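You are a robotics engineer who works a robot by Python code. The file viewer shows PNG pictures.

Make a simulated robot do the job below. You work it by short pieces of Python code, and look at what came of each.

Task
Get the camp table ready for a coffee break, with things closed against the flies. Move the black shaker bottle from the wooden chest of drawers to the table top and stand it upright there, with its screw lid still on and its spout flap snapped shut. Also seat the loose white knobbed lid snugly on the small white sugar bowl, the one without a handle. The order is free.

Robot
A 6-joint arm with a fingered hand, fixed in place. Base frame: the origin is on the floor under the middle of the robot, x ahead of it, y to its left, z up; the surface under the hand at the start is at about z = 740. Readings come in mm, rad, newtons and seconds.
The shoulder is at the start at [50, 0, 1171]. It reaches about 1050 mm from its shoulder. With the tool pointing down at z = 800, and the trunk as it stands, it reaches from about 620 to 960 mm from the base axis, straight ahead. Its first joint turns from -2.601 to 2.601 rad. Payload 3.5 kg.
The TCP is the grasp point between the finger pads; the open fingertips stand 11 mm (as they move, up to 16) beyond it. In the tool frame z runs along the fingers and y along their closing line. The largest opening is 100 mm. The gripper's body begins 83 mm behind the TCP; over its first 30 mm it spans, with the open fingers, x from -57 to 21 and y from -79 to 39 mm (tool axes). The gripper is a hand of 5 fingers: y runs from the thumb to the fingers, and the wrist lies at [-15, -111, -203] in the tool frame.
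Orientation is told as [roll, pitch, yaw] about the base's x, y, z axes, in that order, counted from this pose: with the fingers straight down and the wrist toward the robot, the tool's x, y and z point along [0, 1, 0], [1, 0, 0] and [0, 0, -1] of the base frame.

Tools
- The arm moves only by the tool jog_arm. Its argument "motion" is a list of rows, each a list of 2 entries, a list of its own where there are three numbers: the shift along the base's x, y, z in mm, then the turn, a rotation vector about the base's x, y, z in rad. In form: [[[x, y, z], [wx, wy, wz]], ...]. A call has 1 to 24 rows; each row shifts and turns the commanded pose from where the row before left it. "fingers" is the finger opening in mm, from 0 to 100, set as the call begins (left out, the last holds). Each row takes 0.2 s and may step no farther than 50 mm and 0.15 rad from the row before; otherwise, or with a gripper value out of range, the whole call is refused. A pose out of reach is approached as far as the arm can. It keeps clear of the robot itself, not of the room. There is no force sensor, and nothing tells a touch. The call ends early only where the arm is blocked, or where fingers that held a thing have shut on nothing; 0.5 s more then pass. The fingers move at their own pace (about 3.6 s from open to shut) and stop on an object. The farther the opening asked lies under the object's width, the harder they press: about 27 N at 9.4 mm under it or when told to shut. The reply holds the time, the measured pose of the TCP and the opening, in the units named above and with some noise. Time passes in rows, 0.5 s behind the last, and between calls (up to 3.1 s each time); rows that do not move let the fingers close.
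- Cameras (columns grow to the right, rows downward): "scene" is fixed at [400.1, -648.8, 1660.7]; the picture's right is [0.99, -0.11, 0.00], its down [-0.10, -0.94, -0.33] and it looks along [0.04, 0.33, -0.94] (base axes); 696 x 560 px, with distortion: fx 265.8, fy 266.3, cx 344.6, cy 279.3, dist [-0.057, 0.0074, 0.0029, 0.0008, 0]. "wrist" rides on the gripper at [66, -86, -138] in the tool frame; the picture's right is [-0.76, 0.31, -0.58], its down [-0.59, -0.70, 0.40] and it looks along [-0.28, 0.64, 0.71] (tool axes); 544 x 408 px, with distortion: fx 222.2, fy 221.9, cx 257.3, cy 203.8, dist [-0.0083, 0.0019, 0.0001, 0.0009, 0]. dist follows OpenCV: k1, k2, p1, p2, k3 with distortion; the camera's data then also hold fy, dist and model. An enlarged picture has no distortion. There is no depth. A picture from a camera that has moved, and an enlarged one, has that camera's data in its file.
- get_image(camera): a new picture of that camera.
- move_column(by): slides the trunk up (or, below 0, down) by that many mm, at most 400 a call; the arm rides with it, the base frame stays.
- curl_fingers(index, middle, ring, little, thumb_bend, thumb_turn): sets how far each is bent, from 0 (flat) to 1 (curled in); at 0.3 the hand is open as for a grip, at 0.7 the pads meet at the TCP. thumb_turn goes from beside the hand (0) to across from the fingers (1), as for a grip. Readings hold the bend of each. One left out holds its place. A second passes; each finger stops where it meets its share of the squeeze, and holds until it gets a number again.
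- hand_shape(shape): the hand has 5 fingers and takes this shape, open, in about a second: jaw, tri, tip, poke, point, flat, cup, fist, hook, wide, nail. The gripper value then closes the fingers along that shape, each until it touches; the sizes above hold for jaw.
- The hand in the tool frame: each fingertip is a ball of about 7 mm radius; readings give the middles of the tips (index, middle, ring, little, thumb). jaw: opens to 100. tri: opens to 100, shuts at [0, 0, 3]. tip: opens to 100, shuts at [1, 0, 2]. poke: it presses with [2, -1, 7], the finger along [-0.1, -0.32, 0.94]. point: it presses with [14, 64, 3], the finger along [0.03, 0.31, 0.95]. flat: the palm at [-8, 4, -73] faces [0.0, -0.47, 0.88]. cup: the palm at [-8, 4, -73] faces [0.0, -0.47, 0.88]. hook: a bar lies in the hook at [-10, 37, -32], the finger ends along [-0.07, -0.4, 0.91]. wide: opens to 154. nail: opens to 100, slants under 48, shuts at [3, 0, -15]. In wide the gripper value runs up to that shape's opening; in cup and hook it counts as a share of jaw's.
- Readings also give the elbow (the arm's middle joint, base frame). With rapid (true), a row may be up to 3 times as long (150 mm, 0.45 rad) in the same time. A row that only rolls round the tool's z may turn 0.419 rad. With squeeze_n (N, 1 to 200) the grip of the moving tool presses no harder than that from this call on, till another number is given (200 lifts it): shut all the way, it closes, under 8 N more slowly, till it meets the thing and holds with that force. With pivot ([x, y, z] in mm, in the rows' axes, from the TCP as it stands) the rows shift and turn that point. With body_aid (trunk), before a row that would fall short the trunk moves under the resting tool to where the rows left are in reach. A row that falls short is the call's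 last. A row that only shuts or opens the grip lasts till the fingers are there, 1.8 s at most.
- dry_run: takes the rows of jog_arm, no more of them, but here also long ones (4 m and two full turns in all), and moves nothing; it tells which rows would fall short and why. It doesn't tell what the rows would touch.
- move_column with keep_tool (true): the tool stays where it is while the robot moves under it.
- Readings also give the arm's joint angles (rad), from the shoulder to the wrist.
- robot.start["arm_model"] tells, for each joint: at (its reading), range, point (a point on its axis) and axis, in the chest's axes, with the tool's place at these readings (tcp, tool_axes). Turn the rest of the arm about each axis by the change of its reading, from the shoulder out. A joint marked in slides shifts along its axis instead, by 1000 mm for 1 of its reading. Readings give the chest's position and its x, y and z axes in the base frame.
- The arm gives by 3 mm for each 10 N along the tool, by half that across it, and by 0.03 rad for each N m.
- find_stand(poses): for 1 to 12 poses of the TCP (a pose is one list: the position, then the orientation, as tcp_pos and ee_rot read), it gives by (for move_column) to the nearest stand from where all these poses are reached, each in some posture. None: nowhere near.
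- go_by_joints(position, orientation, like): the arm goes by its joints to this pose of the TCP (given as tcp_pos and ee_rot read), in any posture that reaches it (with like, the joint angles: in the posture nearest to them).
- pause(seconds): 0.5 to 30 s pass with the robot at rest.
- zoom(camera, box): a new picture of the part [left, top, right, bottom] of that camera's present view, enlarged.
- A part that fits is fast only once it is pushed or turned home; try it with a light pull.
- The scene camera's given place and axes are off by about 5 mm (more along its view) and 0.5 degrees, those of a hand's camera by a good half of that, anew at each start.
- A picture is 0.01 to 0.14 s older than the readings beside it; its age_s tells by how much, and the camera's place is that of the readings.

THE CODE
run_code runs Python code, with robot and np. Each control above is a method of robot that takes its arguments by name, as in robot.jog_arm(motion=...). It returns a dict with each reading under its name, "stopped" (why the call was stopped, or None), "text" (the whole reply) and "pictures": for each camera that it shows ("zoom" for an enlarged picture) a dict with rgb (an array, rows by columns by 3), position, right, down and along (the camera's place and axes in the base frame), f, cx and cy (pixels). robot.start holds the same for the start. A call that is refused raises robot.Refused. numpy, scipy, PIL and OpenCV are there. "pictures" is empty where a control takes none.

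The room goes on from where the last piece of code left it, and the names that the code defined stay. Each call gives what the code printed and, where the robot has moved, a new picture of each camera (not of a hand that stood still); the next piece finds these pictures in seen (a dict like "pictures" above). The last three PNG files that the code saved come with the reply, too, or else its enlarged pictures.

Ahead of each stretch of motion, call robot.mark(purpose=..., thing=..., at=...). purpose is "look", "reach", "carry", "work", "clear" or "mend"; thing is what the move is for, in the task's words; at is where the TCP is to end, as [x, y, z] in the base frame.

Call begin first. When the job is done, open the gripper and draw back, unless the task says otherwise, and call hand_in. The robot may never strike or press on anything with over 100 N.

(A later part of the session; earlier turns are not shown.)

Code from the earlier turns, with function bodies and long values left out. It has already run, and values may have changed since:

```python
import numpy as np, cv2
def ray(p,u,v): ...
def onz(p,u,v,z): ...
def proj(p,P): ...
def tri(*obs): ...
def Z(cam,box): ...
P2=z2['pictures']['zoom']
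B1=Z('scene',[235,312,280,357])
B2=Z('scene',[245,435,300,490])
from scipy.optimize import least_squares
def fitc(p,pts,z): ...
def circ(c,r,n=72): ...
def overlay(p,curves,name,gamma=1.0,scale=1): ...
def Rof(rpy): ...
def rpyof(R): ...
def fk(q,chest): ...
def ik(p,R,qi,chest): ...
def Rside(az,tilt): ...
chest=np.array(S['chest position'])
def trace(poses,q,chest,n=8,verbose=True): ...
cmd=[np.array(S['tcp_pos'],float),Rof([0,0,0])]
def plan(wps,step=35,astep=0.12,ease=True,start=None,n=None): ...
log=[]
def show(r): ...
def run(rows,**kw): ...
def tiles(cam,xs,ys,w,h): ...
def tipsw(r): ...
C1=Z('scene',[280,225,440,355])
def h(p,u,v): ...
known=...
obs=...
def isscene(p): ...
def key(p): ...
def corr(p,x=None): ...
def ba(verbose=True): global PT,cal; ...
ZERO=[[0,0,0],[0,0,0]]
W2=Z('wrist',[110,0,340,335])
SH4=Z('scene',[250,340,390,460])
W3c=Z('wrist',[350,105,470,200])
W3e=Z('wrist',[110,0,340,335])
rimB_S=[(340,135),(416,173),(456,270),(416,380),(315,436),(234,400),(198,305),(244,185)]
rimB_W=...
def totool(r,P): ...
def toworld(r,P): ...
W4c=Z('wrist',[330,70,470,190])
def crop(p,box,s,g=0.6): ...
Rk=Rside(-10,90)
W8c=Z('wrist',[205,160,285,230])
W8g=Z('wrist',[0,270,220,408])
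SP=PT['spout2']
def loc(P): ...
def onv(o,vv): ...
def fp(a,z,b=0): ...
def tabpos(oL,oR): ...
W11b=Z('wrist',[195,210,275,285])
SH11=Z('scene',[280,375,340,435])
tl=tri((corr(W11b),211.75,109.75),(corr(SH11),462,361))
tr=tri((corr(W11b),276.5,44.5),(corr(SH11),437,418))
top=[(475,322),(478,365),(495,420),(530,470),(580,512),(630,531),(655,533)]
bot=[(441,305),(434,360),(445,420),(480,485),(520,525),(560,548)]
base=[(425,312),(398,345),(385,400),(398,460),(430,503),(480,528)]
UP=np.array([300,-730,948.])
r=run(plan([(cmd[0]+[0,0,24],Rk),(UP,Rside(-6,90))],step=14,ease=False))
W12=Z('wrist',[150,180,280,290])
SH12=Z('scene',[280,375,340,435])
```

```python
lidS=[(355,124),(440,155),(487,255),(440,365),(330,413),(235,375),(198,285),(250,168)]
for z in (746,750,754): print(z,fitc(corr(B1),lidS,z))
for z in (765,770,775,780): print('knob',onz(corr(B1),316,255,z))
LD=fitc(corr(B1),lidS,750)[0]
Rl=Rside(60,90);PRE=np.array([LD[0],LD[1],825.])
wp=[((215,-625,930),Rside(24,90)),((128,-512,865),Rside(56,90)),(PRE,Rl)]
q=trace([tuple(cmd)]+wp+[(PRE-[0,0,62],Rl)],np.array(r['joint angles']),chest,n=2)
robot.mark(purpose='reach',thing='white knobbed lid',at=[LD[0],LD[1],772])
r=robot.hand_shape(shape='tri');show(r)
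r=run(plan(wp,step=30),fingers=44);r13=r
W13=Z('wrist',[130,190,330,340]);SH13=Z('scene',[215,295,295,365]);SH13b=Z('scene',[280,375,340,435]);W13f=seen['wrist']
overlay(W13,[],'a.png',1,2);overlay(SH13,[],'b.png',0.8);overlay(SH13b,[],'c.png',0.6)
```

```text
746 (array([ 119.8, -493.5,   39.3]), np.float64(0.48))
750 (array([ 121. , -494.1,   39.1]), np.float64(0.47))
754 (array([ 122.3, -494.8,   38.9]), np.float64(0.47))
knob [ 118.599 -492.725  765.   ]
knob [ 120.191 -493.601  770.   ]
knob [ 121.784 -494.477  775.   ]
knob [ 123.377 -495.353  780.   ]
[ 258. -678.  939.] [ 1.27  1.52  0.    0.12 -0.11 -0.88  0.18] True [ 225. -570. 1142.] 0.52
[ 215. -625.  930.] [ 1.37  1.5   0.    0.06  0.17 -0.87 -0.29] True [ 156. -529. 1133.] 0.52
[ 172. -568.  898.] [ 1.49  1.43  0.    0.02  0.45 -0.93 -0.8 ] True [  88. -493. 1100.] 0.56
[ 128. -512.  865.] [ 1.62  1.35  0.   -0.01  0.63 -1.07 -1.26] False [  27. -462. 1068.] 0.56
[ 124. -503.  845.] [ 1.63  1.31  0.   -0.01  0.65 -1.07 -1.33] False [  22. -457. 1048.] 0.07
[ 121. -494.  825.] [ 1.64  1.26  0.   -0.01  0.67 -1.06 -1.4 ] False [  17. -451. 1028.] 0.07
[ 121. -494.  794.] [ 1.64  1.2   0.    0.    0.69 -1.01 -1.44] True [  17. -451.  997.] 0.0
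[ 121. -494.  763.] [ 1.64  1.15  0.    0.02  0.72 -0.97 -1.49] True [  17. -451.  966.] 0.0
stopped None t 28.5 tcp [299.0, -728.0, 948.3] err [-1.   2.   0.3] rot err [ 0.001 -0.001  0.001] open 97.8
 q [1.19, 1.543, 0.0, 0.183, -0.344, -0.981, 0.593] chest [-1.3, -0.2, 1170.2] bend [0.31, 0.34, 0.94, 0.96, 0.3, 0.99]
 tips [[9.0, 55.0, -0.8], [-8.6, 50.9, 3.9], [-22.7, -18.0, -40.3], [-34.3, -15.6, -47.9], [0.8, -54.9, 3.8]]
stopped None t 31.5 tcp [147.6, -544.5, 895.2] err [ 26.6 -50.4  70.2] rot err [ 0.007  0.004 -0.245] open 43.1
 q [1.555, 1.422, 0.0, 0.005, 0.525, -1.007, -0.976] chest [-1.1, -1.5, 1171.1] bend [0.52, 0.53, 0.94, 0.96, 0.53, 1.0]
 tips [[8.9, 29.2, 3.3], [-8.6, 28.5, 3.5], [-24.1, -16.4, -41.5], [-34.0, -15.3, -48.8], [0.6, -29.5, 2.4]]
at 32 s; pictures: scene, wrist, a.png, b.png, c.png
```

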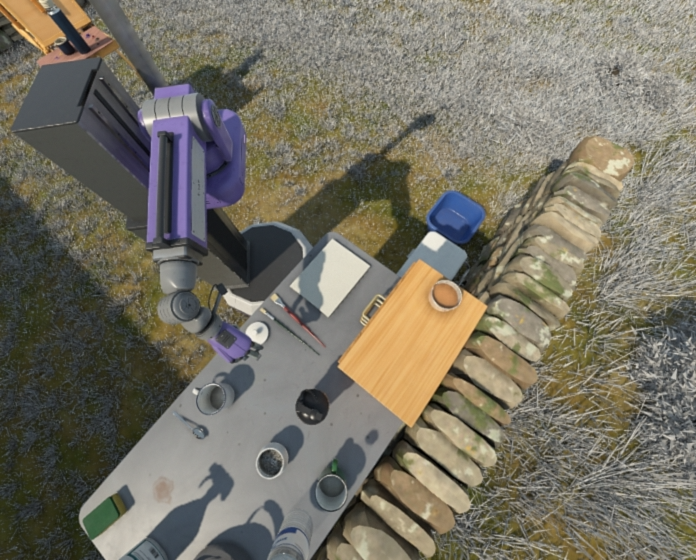

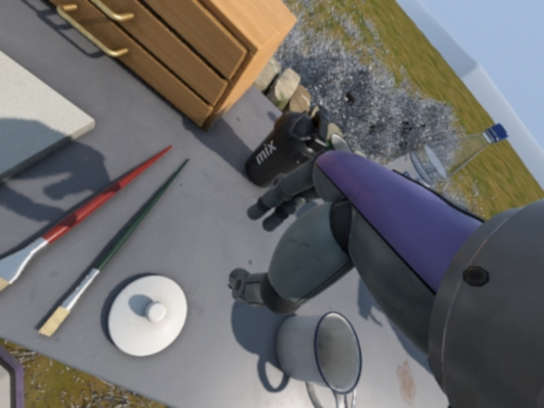

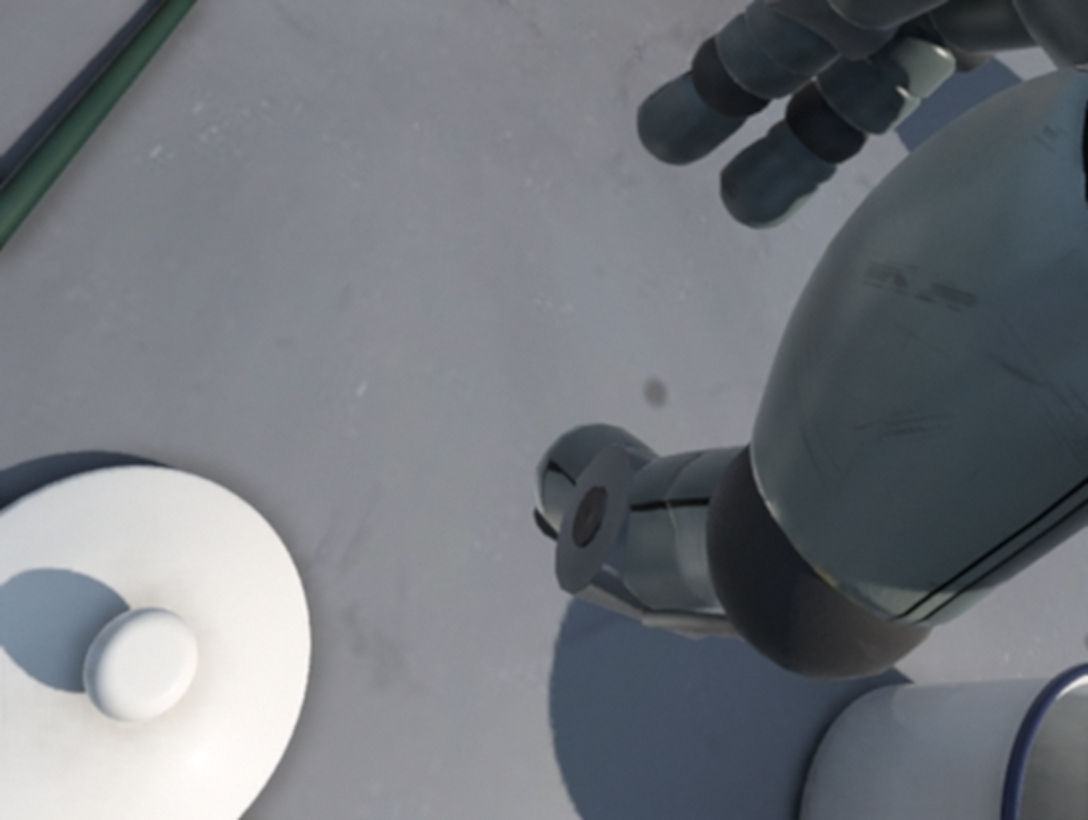

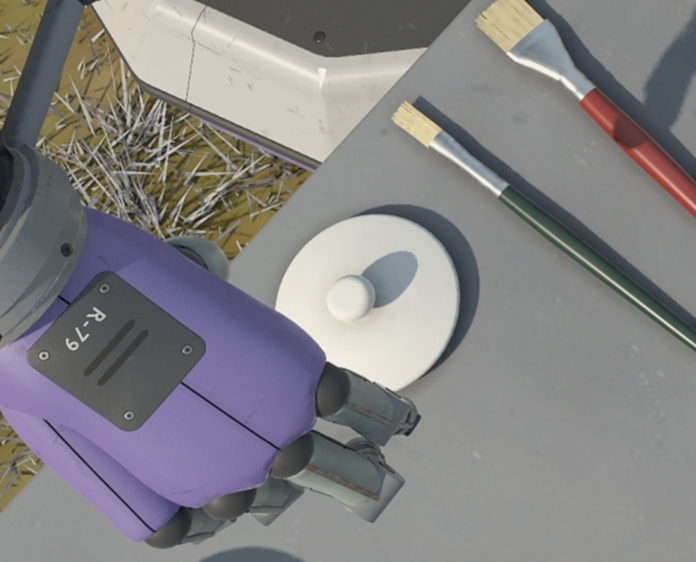

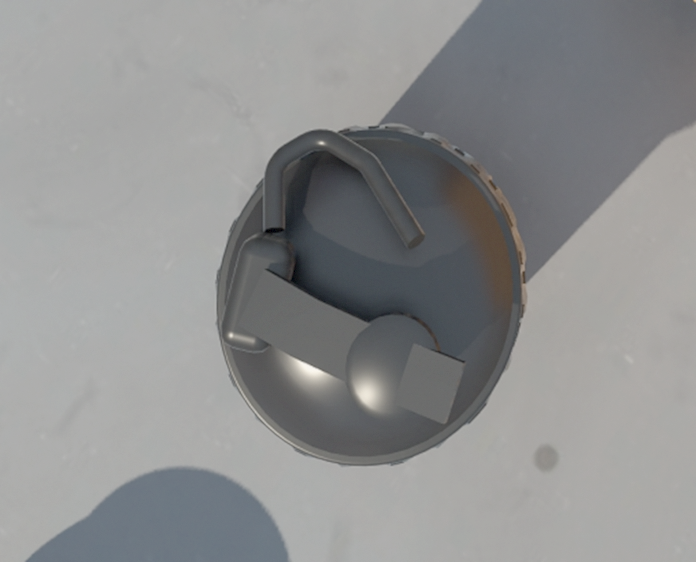

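```python
print(r['text'])
W13l=Z('wrist',[95,265,205,365]);W13g=Z('wrist',[10,100,230,345]);W13s=Z('wrist',[260,90,350,160])
overlay(W13l,[],'a.png',1.6,2);overlay(W13g,[],'b.png',1,2);overlay(W13s,[],'c.png',0.5,2)
```

```text
time: 31.5
tcp_pos: [147.6, -544.5, 895.2]
ee_rot: [0.003, 0.007, -0.769]
opening: 43.1
shape: tri
bend: [0.52, 0.53, 0.94, 0.96, 0.53, 1.0]
fingertips: [[8.9, 29.2, 3.3], [-8.6, 28.5, 3.5], [-24.1, -16.4, -41.5], [-34.0, -15.3, -48.8], [0.6, -29.5, 2.4]]
joint angles: [1.555, 1.422, 0.0, 0.005, 0.525, -1.007, -0.976]
elbow: [57.8, -378.9, 1112.5]
out of reach, approached as far as the arm can: row 10 (row 10: joint 3 at its end (1 is at the shoulder); short by 11.0 mm and 0.035 rad)
joints allow a turn about the tool's z of: [0.0, -1.92]
trunk travel left (down, up): [-666.0, 44.0]
chest position: [-1.1, -1.5, 1171.1]
chest axes: [[1.0, 0.0, 0.0005], [0.0, 1.0, 0.0006], [-0.0005, -0.0006, 1.0]]
at 32 s; pictures: a.png, b.png, c.png
```

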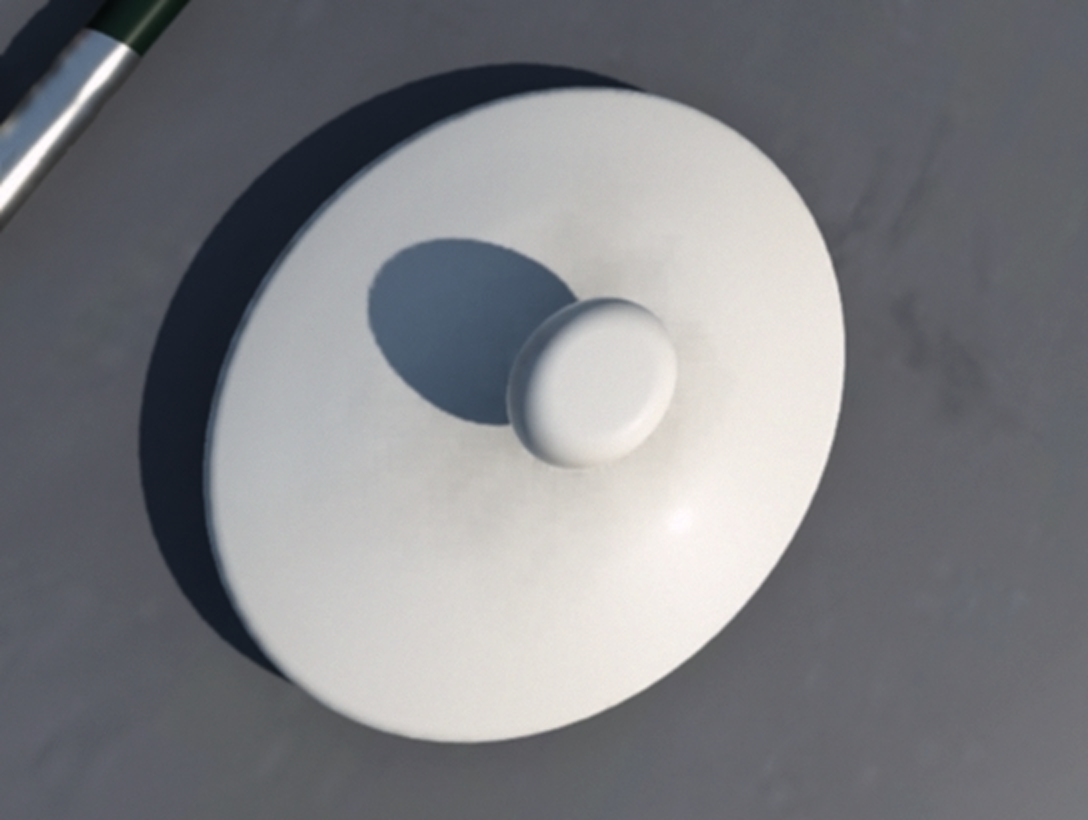

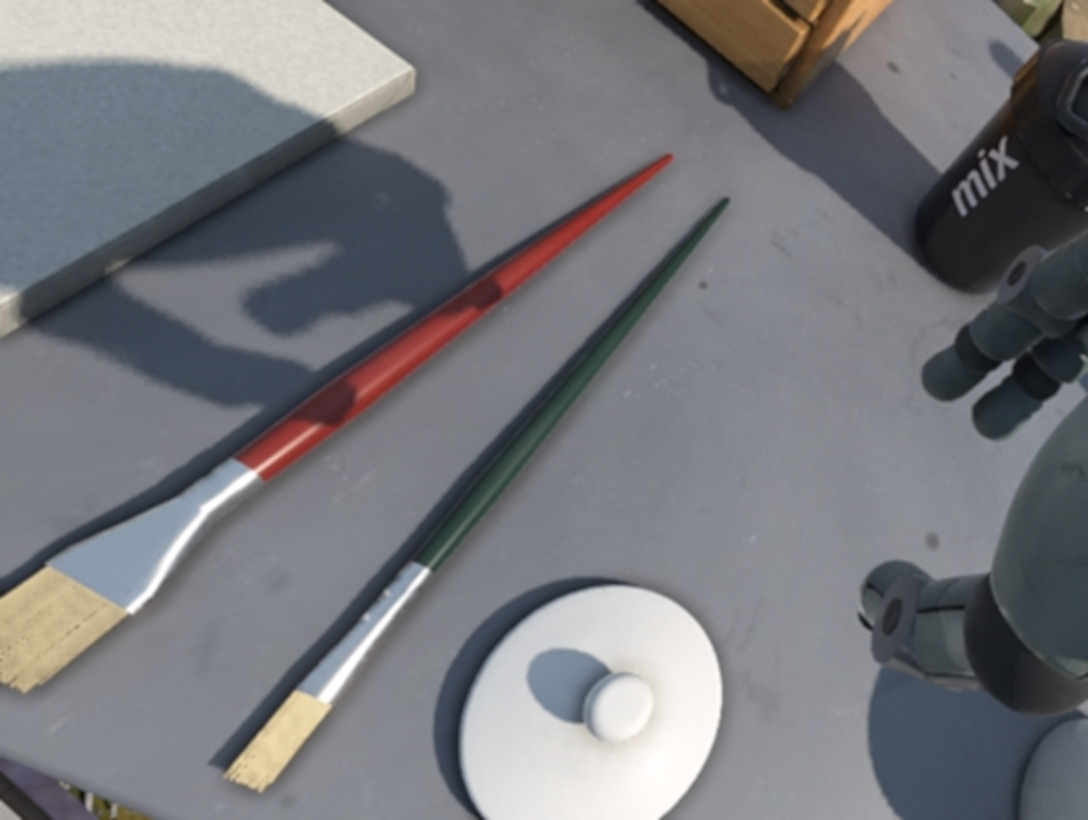

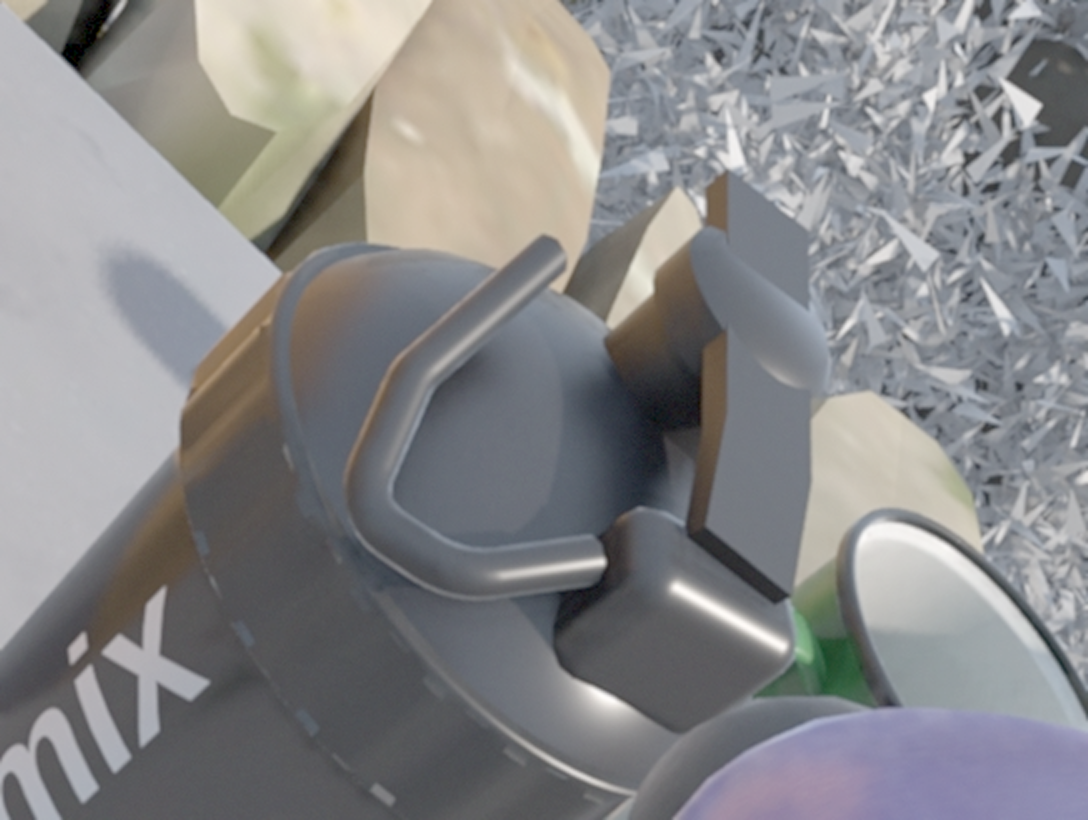

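```python
obs['pap3'].append(h(W13g,415,68));obs['red'].append(h(W13g,671,157))
obs['t_sp4']=[h(C1,223,1078),(W8g,183,336),h(W13g,703,286)]
obs['t_sp5']=[(P2,346,194),(W8g,523,194),h(W13,655,392)]
obs['t_sp1'].append(h(W13g,893,67))
obs['green']=[(SH4,349,67),(W8g,94,256),h(W13g,727,200)]
obs['knob']=[(B1,316.5,255.5),h(W13l,592,383)]
T13=tipsw(r13)
known+=[(T13[0],h(W13,678,124)),(T13[1],h(W13,760,187))]
ba(False)
print(PT['knob'])
lidW=[(x/2-.25,y/2-.25) for x,y in [(590,87),(700,111),(800,200),(845,350),(810,495),(720,632),(590,718),(465,743),(340,715),(240,620),(203,480),(235,335),(340,190),(470,110)]]
for z in (744,746,748,750,752): print(z,fitc(corr(B1),lidS,z),fitc(corr(W13l),lidW,z))
kW=[(x/2-.25,y/2-.25) for x,y in [(610,297),(660,318),(678,365),(650,435),(578,469),(525,447),(506,400),(540,327)]]
kS=[(318,218),(344,229),(355,255),(342,282),(315,293),(289,282),(279,256),(291,230)]
for z in (766,770,774): print(z,fitc(corr(B1),kS,z),fitc(corr(W13l),kW,z))
rimB_W8=[(x/2,y/2) for x,y in [(510,170),(600,190),(700,270),(760,370),(620,598),(520,555),(440,475),(392,380),(383,290),(420,208)]]
rimB_W4=[(x/2,y/2) for x,y in [(720,178),(820,190),(876,245),(840,315),(740,378),(600,432),(440,458),(320,446),(274,392),(310,325),(420,255),(560,202)]]
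for z in (802,804,806): print(z,fitc(corr(B2),rimB_S,z),fitc(corr(W3c),rimB_W,z),fitc(corr(W8c),rimB_W8,z),fitc(corr(W4c),rimB_W4,z))
print(robot.dry_run(motion=[ZERO])['text']);print(T13.round(1))
```

```text
cal [ 2.754  0.843  4.75  -0.004  0.003  0.006 -0.791  1.863 -2.43  -0.    -0.004  0.003] table 739.3 cost 19.918603808481517
[ 119.879 -494.859  769.259]
744 (array([ 119.1, -494.3,   39.4]), np.float64(0.47)) (array([ 119.6, -495.8,   39.7]), np.float64(0.45))
746 (array([ 119.8, -494.6,   39.3]), np.float64(0.47)) (array([ 119.6, -495.4,   39.4]), np.float64(0.45))
748 (array([ 120.4, -495. ,   39.2]), np.float64(0.47)) (array([ 119.7, -495. ,   39.1]), np.float64(0.44))
750 (array([ 121. , -495.3,   39.1]), np.float64(0.47)) (array([ 119.8, -494.6,   38.9]), np.float64(0.44))
752 (array([ 121.6, -495.6,   39. ]), np.float64(0.47)) (array([ 119.8, -494.1,   38.6]), np.float64(0.44))
766 (array([ 119.1, -494.2,   10. ]), np.float64(0.43)) (array([ 119.7, -496. ,   10. ]), np.float64(0.25))
770 (array([ 120.4, -494.9,   10. ]), np.float64(0.42)) (array([ 119.8, -495.2,    9.9]), np.float64(0.25))
774 (array([ 121.7, -495.6,   10. ]), np.float64(0.42)) (array([ 120. , -494.3,    9.7]), np.float64(0.24))
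802 (array([ 167.3, -870.7,   37. ]), np.float64(0.57)) (array([ 167. , -874.1,   37.7]), np.float64(0.7)) (array([ 167.4, -871.1,   37.1]), np.float64(0.73)) (array([ 167.1, -872.6,   37.5]), np.float64(0.99))
804 (array([ 167.8, -870.1,   36.9]), np.float64(0.56)) (array([ 167.7, -871. ,   37.2]), np.float64(0.69)) (array([ 168.3, -869.4,   36.8]), np.float64(0.73)) (array([ 168. , -868.8,   36.9]), np.float64(0.97))
806 (array([ 168.4, -869.6,   36.9]), np.float64(0.56)) (array([ 168.5, -867.9,   36.8]), np.float64(0.68)) (array([ 169.2, -867.7,   36.6]), np.float64(0.72)) (array([ 168.9, -864.9,   36.3]), np.float64(0.95))
every row is in reach
fingertips at the last pose, as now bent (base frame): [[175.0, -559.0, 890.0], [162.0, -571.0, 891.0], [119.0, -551.0, 935.0], [112.0, -558.0, 943.0], [127.0, -525.0, 891.0]]
[[ 174.8 -558.4  891.7]
 [ 162.1 -570.5  891.5]
 [ 119.2 -550.7  936.7]
 [ 113.1 -558.6  944. ]
 [ 126.8 -523.5  893. ]]
at 32 s; pictures: scene, wrist
```

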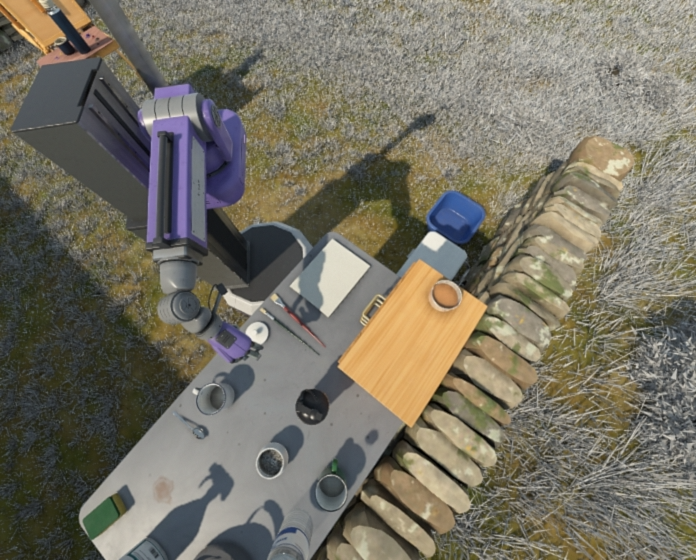

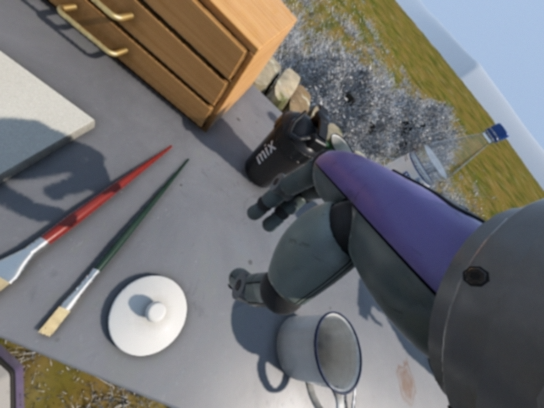

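```python
cmd[0]=np.array([147.7,-545.2,893.6]);cmd[1]=Rof(r13['ee_rot'])
Rl=Rside(76,90);PRE=np.array([119.8,-495,802.])
wp=[((128,-512,850),Rside(69,90)),(PRE,Rl)]
q=trace([tuple(cmd)]+wp+[(PRE-[0,0,35],Rl)],np.array(r13['joint angles']),chest,n=3)
rows=plan(wp,step=24,astep=0.1)
d=robot.dry_run(motion=rows)['text'];print(d)
if d.startswith('every row is in reach'):
    robot.mark(purpose='reach',thing='white knobbed lid',at=[119.8,-495,770])
    r=run(rows);r14=r
    W14=Z('wrist',[150,190,290,310])
    print(robot.dry_run(motion=[ZERO])['text']);print(tipsw(r).round(1))
    overlay(W14,[],'a.png',1,2)
```

```text
[ 141. -534.  879.] [ 1.59  1.39  0.    0.01  0.59 -1.06 -1.16] True [  43. -481. 1082.] 0.4
[ 135. -523.  865.] [ 1.61  1.36  0.    0.01  0.64 -1.13 -1.32] True [  30. -483. 1068.] 0.4
[ 128. -512.  850.] [ 1.64  1.33  0.    0.02  0.66 -1.2  -1.48] True [  19. -486. 1053.] 0.4
[ 125. -506.  834.] [ 1.64  1.3   0.    0.02  0.67 -1.21 -1.54] True [  15. -485. 1037.] 0.12
[ 123. -501.  818.] [ 1.65  1.27  0.    0.03  0.68 -1.21 -1.6 ] True [  12. -484. 1021.] 0.12
[ 120. -495.  802.] [ 1.66  1.24  0.    0.03  0.69 -1.22 -1.65] True [   8. -483. 1005.] 0.12
[ 120. -495.  790.] [ 1.66  1.22  0.    0.04  0.69 -1.2  -1.67] True [   8. -483.  993.] 0.0
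[ 120. -495.  779.] [ 1.66  1.2   0.    0.04  0.7  -1.18 -1.68] True [   8. -483.  982.] 0.0
[ 120. -495.  767.] [ 1.66  1.18  0.    0.04  0.7  -1.17 -1.7 ] True [   8. -483.  970.] 0.0
every row is in reach
fingertips at the last pose, as now bent (base frame): [[150.0, -493.0, 798.0], [146.0, -510.0, 799.0], [98.0, -514.0, 843.0], [96.0, -524.0, 851.0], [92.0, -488.0, 799.0]]
stopped None t 33.7 tcp [122.1, -495.8, 803.0] err [ 2.3 -0.8  1. ] rot err [-0.001 -0.005  0.   ] open 43.1
 q [1.655, 1.241, 0.0, 0.031, 0.695, -1.213, -1.653] chest [-1.2, -1.5, 1171.2] bend [0.52, 0.53, 0.94, 0.96, 0.53, 1.0]
 tips [[8.9, 29.2, 3.3], [-8.6, 28.5, 3.5], [-24.1, -16.4, -41.5], [-34.0, -15.3, -48.8], [0.6, -29.5, 2.4]]
every row is in reach
fingertips at the last pose, as now bent (base frame): [[150.0, -493.0, 798.0], [146.0, -510.0, 799.0], [98.0, -514.0, 843.0], [96.0, -524.0, 851.0], [92.0, -488.0, 799.0]]
[[ 152.6 -494.2  799.8]
 [ 147.7 -511.   799.6]
 [ 100.2 -515.2  844.4]
 [  98.8 -525.   851.7]
 [  93.6 -488.1  800.5]]
at 34 s; pictures: scene, wrist, a.png
```

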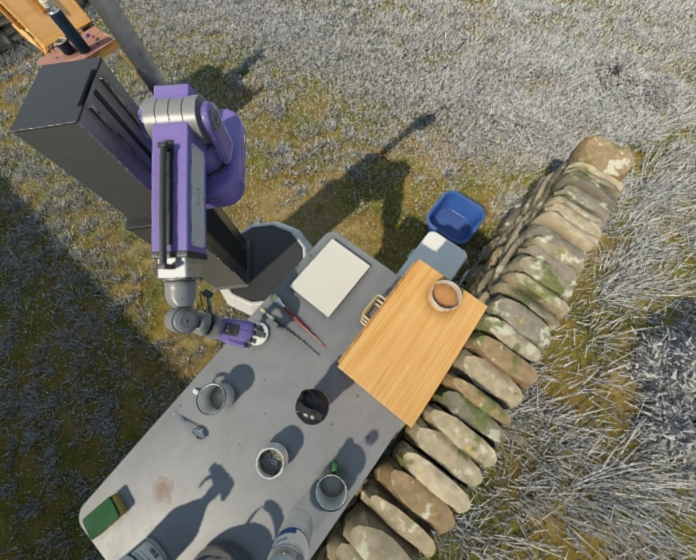

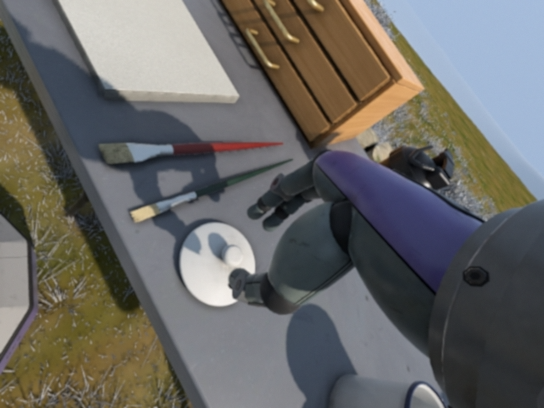

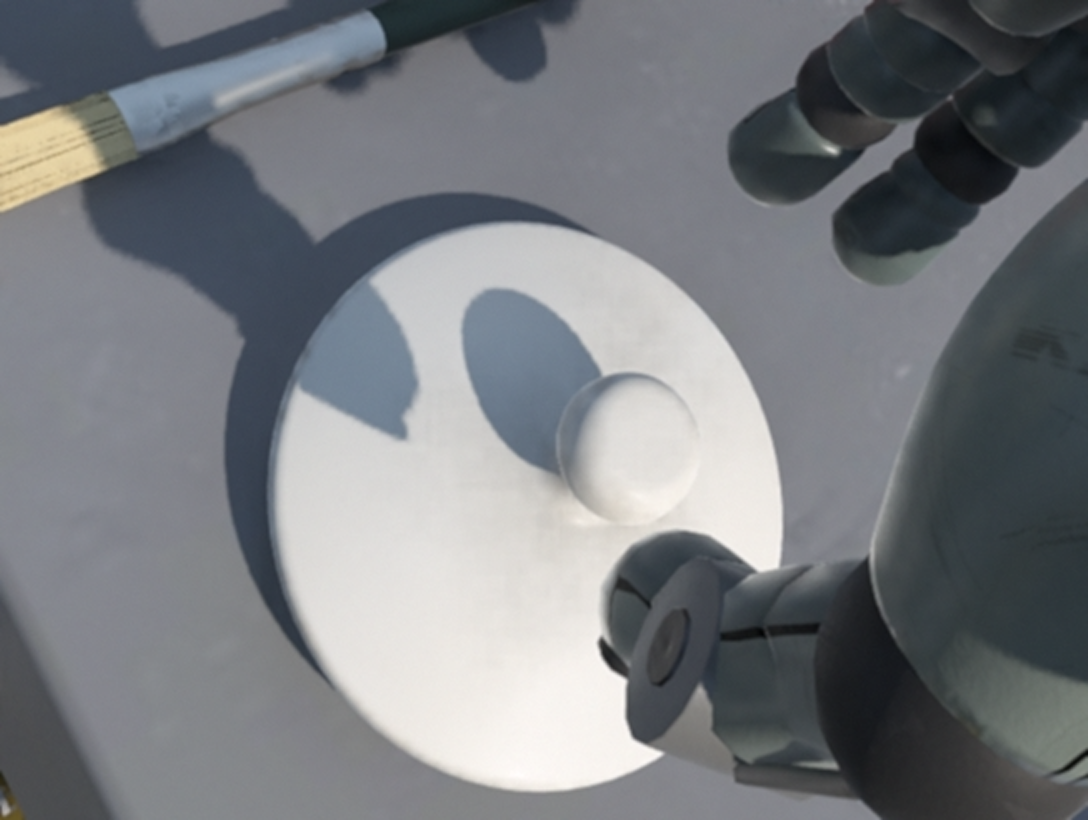

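```python
SH14=Z('scene',[225,305,290,360])
print(tri((corr(B1),316.5,255.5),h(corr(W13l),592,383),h(corr(W14),628,448)))
print('shadow tip',tri((corr(B1),416,187),h(corr(W13l),378,272),h(corr(W14),483,291)))
lid14=[(x/2-.25,y/2-.25) for x,y in [(520,222),(620,248),(720,340),(775,460),(783,530),(620,779),(540,793),(420,763),(320,665),(270,520),(293,380),(380,265)]]
for z in (746,748,750): print(z,fitc(corr(W14),lid14,z))
overlay(corr(SH14),[t[None] for t in tipsw(r)],'a.png',1,1)
```

```text
(array([ 120. , -494.8,  769.5]), [0.1, 0.3, 0.3])
shadow tip (array([ 141.6, -476.2,  752.7]), [0.3, 0.6, 0.3])
746 (array([ 120.7, -495.4,   39.6]), np.float64(0.54))
748 (array([ 120. , -494.6,   39.2]), np.float64(0.54))
750 (array([ 119.2, -493.7,   38.8]), np.float64(0.53))
at 34 s; pictures: a.png
```

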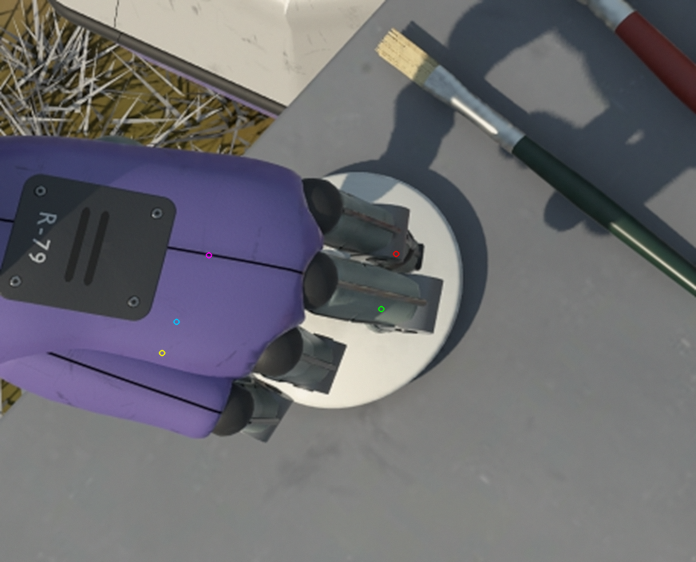

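```python
GL=cmd[0]+[-2.8,1.1,-32.0]
robot.mark(purpose='reach',thing='white knobbed lid',at=[119,-494.5,771])
r=run([[(k*(GL-cmd[0])).tolist(),[0,0,0]] for k in (0.22,0.32,0.26,0.14,0.06)])
print('knob in tool',totool(r,[120,-494.8,769.5]))
W15=Z('wrist',[180,190,320,310]);overlay(W15,[],'a.png',1,1)
kt=totool(r,[120,-494.8,769.5])
if abs(kt[0])<2 and abs(kt[1]-1.2)<2.5 and -1<kt[2]<3.3:
    r=run([ZERO,ZERO],fingers=0,squeeze_n=12);r16=r
    W16=Z('wrist',[180,190,320,310]);SH16=Z('scene',[225,305,290,360])
    overlay(W16,[],'b.png',1,2);overlay(SH16,[],'c.png',1,1)
```

```text
stopped None t 35.0 tcp [117.9, -493.8, 771.6] err [0.9 0.1 1.6] rot err [-0.001 -0.005  0.   ] open 43.1
 q [1.663, 1.183, 0.0, 0.04, 0.709, -1.173, -1.698] chest [-1.2, -1.5, 1171.1] bend [0.52, 0.53, 0.94, 0.96, 0.53, 1.0]
 tips [[8.9, 29.2, 3.3], [-8.6, 28.5, 3.5], [-24.1, -16.4, -41.5], [-34.0, -15.3, -48.8], [0.6, -29.5, 2.4]]
knob in tool [-0.463  2.269  2.111]
stopped None t 37.5 tcp [117.8, -493.9, 771.6] err [0.8 0.  1.6] rot err [-0.001 -0.005  0.   ] open 16.1
 q [1.663, 1.183, 0.0, 0.04, 0.709, -1.173, -1.698] chest [-1.2, -1.5, 1171.1] bend [0.66, 0.65, 1.0, 1.0, 0.64, 1.0]
 tips [[9.1, 13.2, 2.6], [-9.7, 12.3, 2.7], [-22.8, -18.8, -51.0], [-30.5, -18.3, -60.2], [-0.1, -13.7, 1.7]]
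at 38 s; pictures: scene, wrist, a.png, b.png, c.png
```

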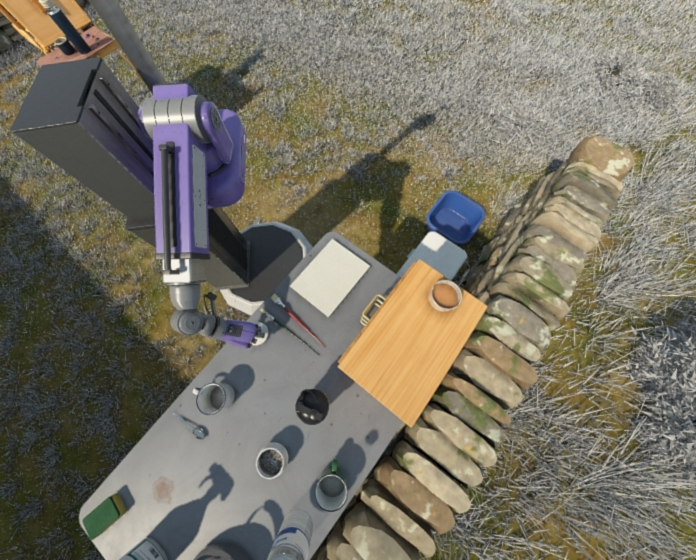

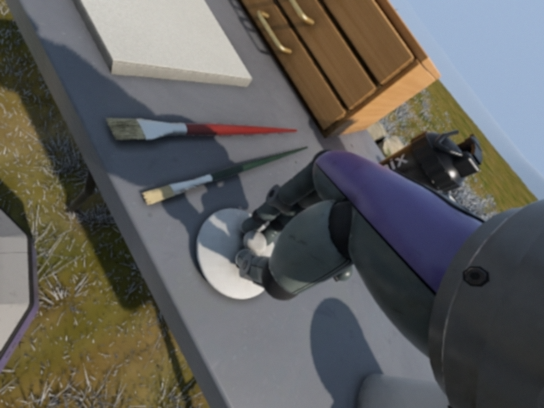

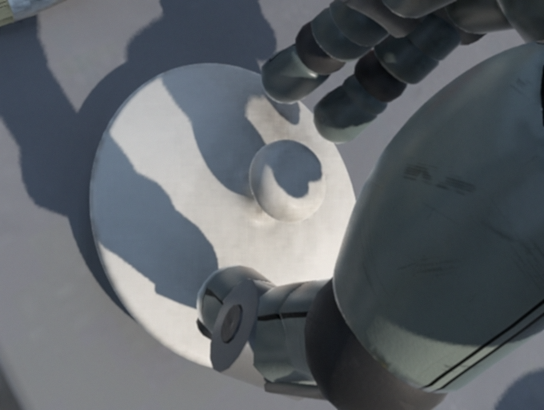

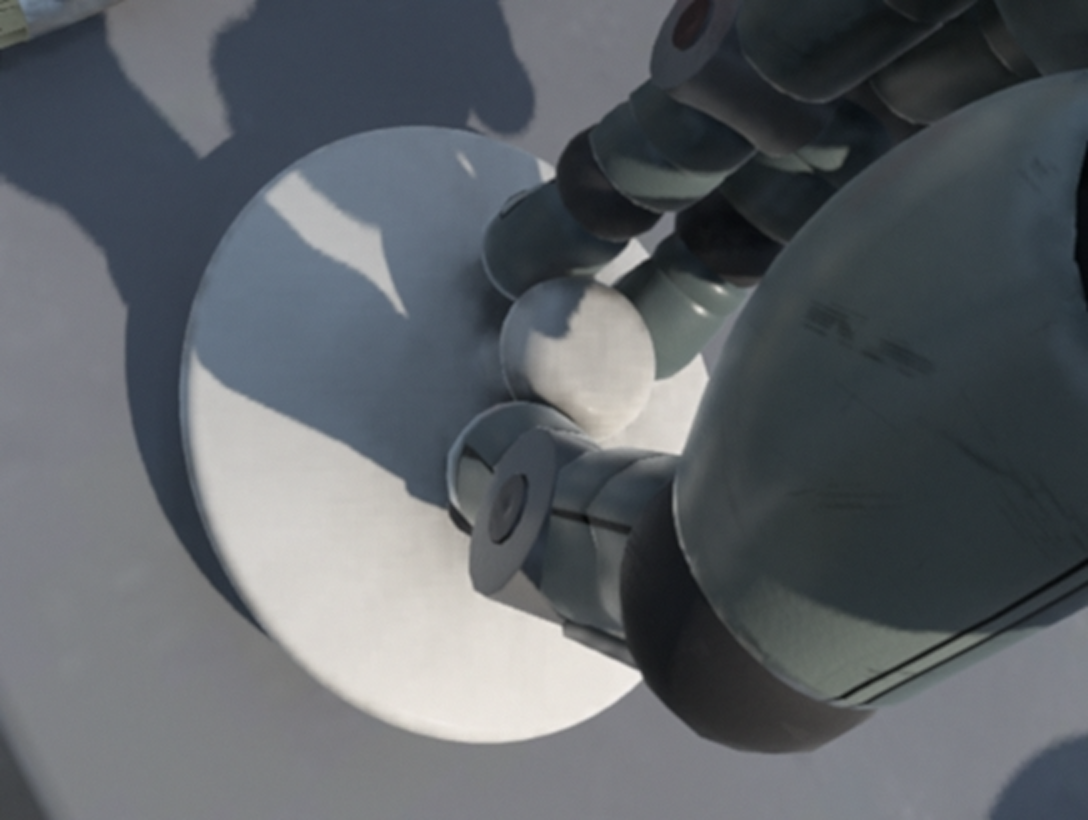

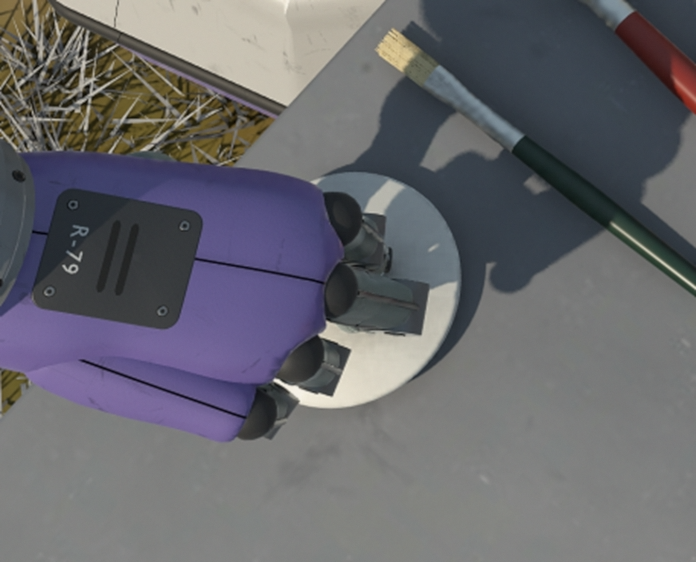

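```python
BW=np.array([168,-869.8,804.])
lid_t=totool(r16,[119.8,-494.8,748]);print(lid_t)
Rb=Rside(26,90)
OV=BW+[0,0,1.5+18]-Rb@lid_t
wp=[(cmd[0]+[0,-3,22],Rl),((128,-560,838),Rside(68,90)),((156,-780,866),Rside(36,90)),(OV+[-1,10,10],Rside(27,90)),(OV,Rb)]
q=trace([tuple(cmd)]+wp+[(OV-[0,0,30],Rb)],np.array(r['joint angles']),chest,n=1)
rows=plan(wp,step=26,astep=0.1)
d=robot.dry_run(motion=rows)['text'];print(len(rows),d)
if d.startswith('every row is in reach'):
    robot.mark(purpose='carry',thing='white knobbed lid',at=(OV-[0,0,18]).tolist())
    r=run(rows);r17=r
    W17=Z('wrist',[180,190,320,310]);W17b=Z('wrist',[160,190,310,320]);SH17=Z('scene',[238,432,302,496])
    overlay(W17,[],'a.png',1,2);overlay(SH17,[],'b.png',1,2)
```

```text
[-0.39  2.04 23.61]
[ 117. -497.  792.] [ 1.66  1.22  0.    0.04  0.69 -1.21 -1.67] True [   5. -485.  995.] 0.0
[ 128. -560.  838.] [ 1.63  1.33  0.    0.07  0.66 -1.19 -1.46] True [  19. -532. 1041.] 0.14
[ 156. -780.  866.] [ 1.53  1.43  0.    0.23  0.44 -0.91 -0.77] True [  78. -699. 1069.] 0.56
[ 166. -858.  857.] [ 1.5   1.43  0.    0.29  0.32 -0.85 -0.54] True [ 103. -765. 1060.] 0.16
[ 167. -868.  847.] [ 1.5   1.42  0.    0.3   0.31 -0.83 -0.52] True [ 105. -774. 1050.] 0.02
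[ 167. -868.  817.] [ 1.5   1.38  0.    0.31  0.32 -0.8  -0.54] True [ 105. -774. 1020.] 0.0
19 every row is in reach
fingertips at the last pose, as now bent (base frame): [[181.0, -875.0, 845.0], [165.0, -883.0, 845.0], [138.0, -860.0, 899.0], [132.0, -864.0, 908.0], [161.0, -855.0, 846.0]]
stopped None t 42.4 tcp [168.8, -867.3, 846.8] err [ 1.3  0.5 -0.3] rot err [-0.002 -0.002 -0.003] open 13.2
 q [1.497, 1.417, 0.0, 0.304, 0.309, -0.826, -0.518] chest [-0.6, -2.8, 1171.1] bend [0.65, 0.66, 1.0, 1.0, 0.65, 1.0]
 tips [[9.1, 13.2, 2.6], [-9.7, 12.3, 2.7], [-22.6, -20.1, -54.3], [-31.6, -17.1, -62.6], [-0.1, -13.7, 1.7]]
at 42 s; pictures: scene, wrist, a.png, b.png
```

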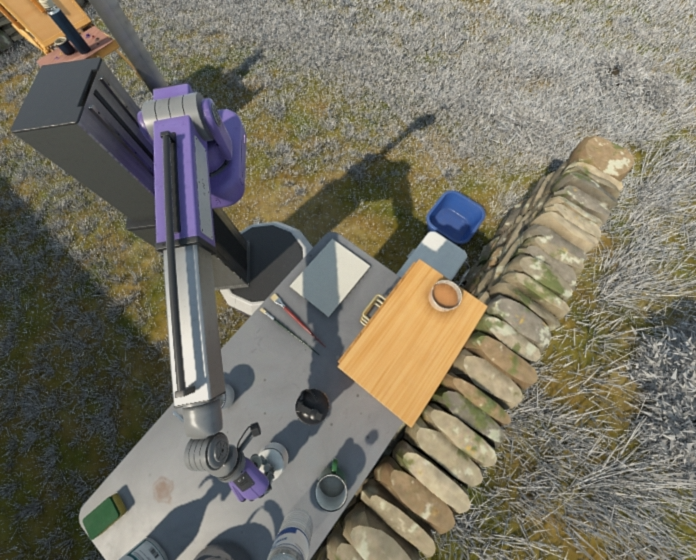

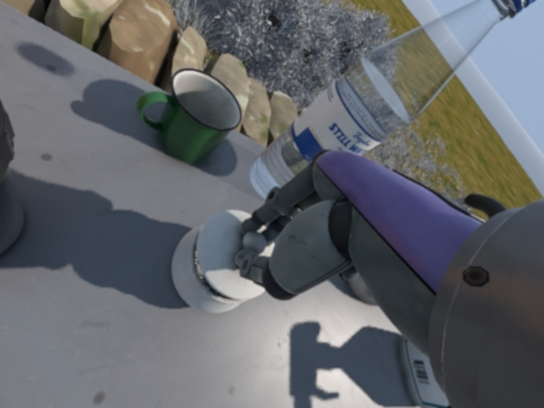

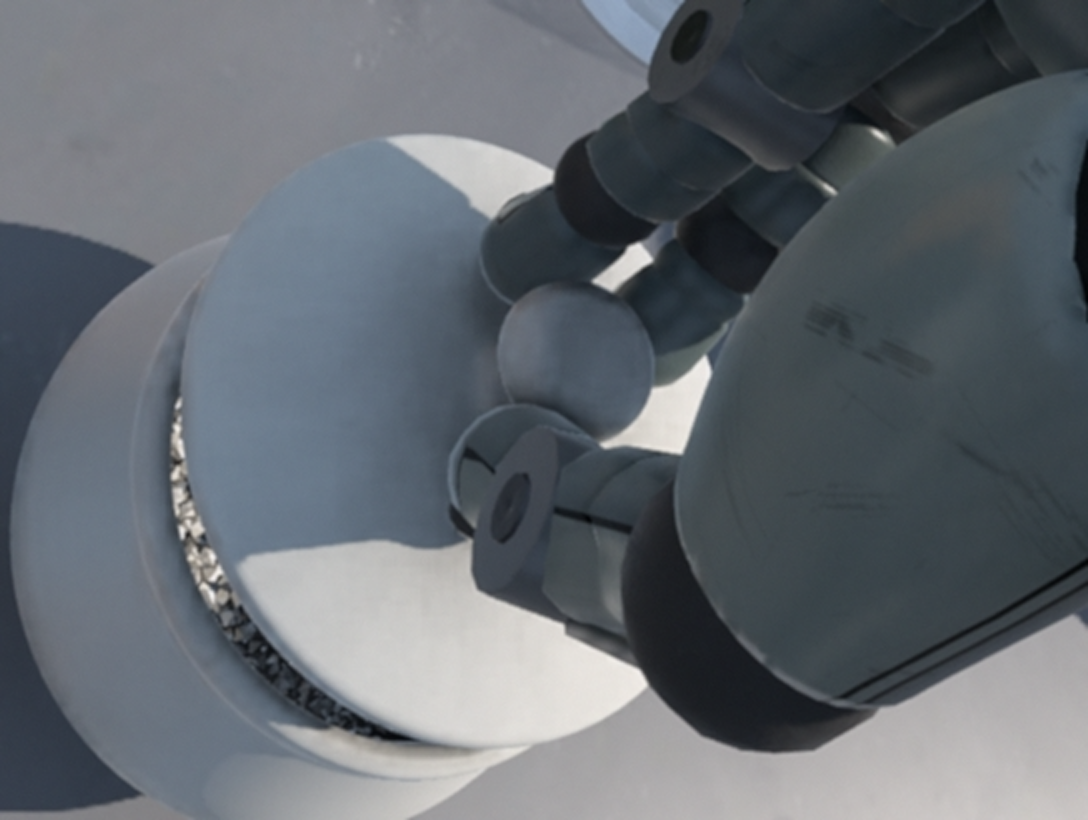

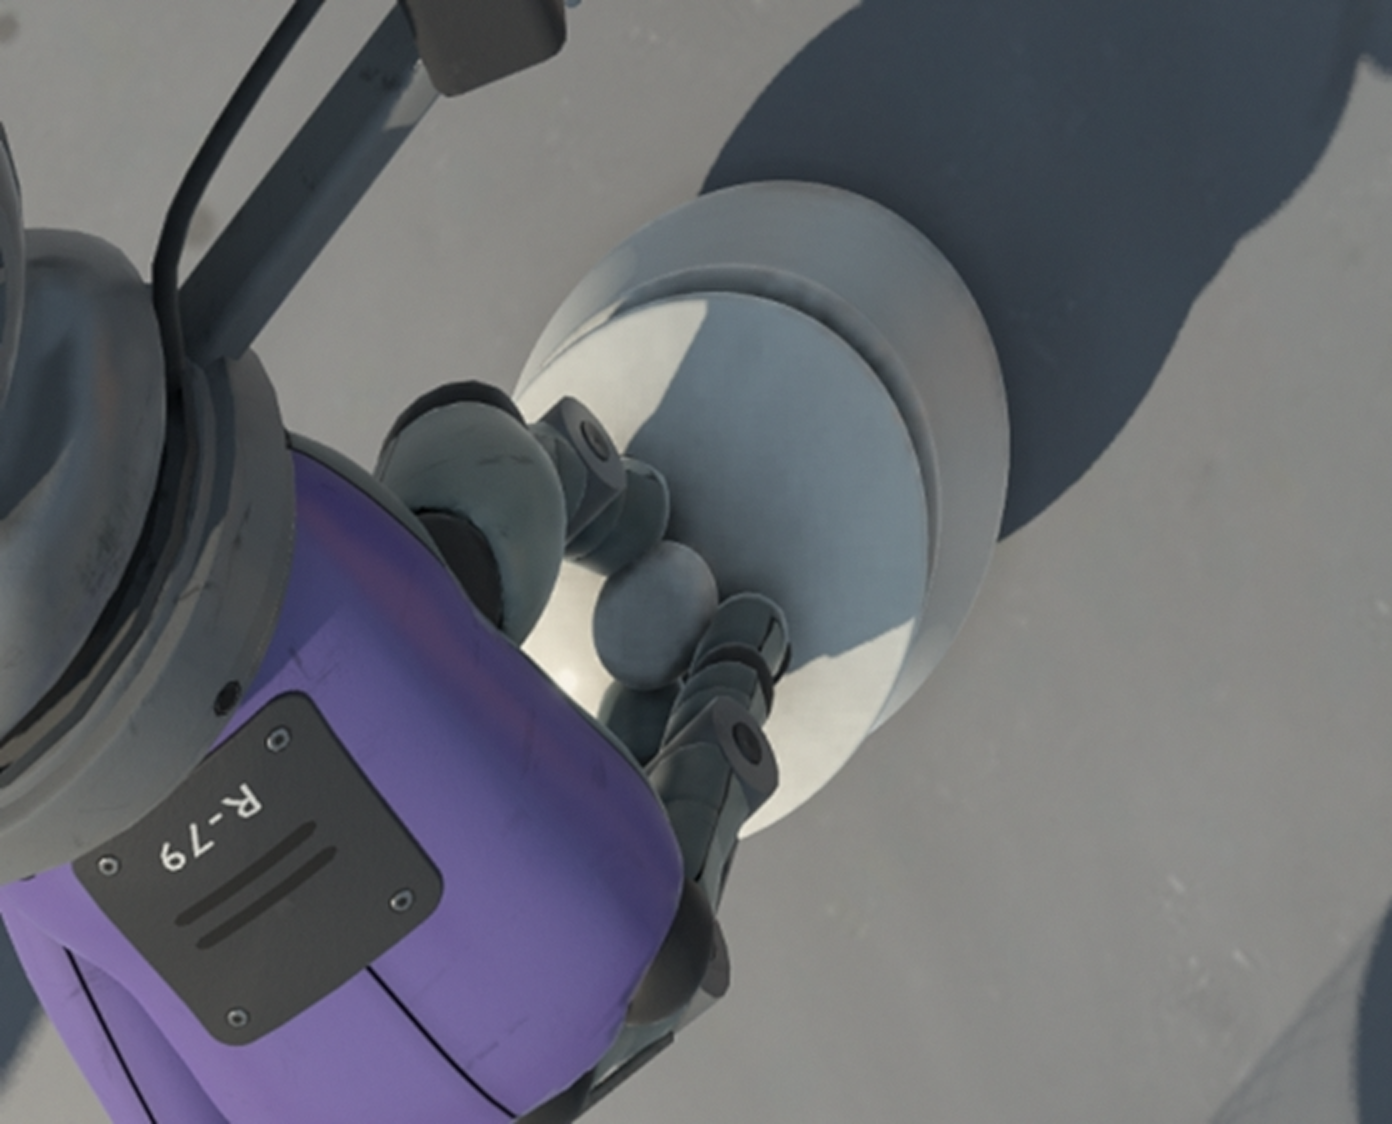

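```python
def hh(L): return [(x/2-.25,y/2-.25) for x,y in L]
def fitr(p,pts,z,R):
    Q=np.array([onz(corr(p),a,b,z)[:2] for a,b in pts])
    r_=least_squares(lambda a:np.linalg.norm(Q-a,axis=1)-R,BW[:2]);return r_.x.round(1),np.abs(r_.fun).max().round(2)
lS=hh([(530,385),(600,327),(710,292),(800,315),(880,385),(926,520),(912,650),(860,745),(790,812),(745,838)])
lW=hh([(550,168),(490,143),(420,134),(330,155),(240,220),(190,330),(183,440),(220,560),(300,672),(400,737),(480,749),(570,735),(640,692),(640,243),(706,357)])
for z in (821,823,825): print(z,fitc(corr(SH17),lS,z),fitr(SH17,lS,z,39.2),fitc(corr(W17),lW,z))
print('knob',tri(h(corr(SH17),656,615),h(corr(W17),576,362)))
print('pred',toworld(r17,lid_t))
bo=[(340,129),(420,168),(462,270),(420,385),(315,442),(230,405),(192,305),(240,180)]
bW=hh([(175,320),(140,400),(131,480),(148,580),(200,675),(280,742),(380,778),(460,776)])
for z in (801,802.5,804): print(z,fitc(corr(B2),bo,z),fitc(corr(W17),bW,z),fitr(W17,bW,z,39))
overlay(corr(B2),[circ([167.6,-870.3,803],38.9),circ([167.6,-870.3,803],35)],'a.png',1,2)
overlay(corr(W17),[circ([167.6,-870.3,803],38.9),circ([167.6,-870.3,803],35)],'b.png',0.8,2)
```

```text
821 (array([ 170.1, -869.6,   39.2]), np.float64(0.25)) (array([ 170.2, -869.6]), np.float64(0.27)) (array([ 169.2, -870.5,   40.4]), np.float64(0.64))
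823 (array([ 170.7, -869. ,   39.1]), np.float64(0.25)) (array([ 170.6, -869.1]), np.float64(0.24)) (array([ 169.5, -869.2,   39.9]), np.float64(0.63))
825 (array([ 171.2, -868.5,   39.1]), np.float64(0.25)) (array([ 171.1, -868.6]), np.float64(0.32)) (array([ 169.7, -867.8,   39.4]), np.float64(0.62))
knob (array([ 170.8, -869.3,  844.9]), [0.4, 0.4])
pred [ 169.39  -869.36   823.195]
801 (array([ 167. , -870.9,   38.7]), np.float64(0.65)) (array([ 167. , -868.6,   39. ]), np.float64(0.37)) (array([ 167. , -868.6]), np.float64(0.37))
802.5 (array([ 167.4, -870.5,   38.7]), np.float64(0.65)) (array([ 167.2, -867.7,   38.7]), np.float64(0.36)) (array([ 167.2, -868.1]), np.float64(0.33))
804 (array([ 167.8, -870.1,   38.6]), np.float64(0.65)) (array([ 167.4, -866.8,   38.4]), np.float64(0.36)) (array([ 167.4, -867.6]), np.float64(0.47))
at 42 s; pictures: a.png, b.png
```

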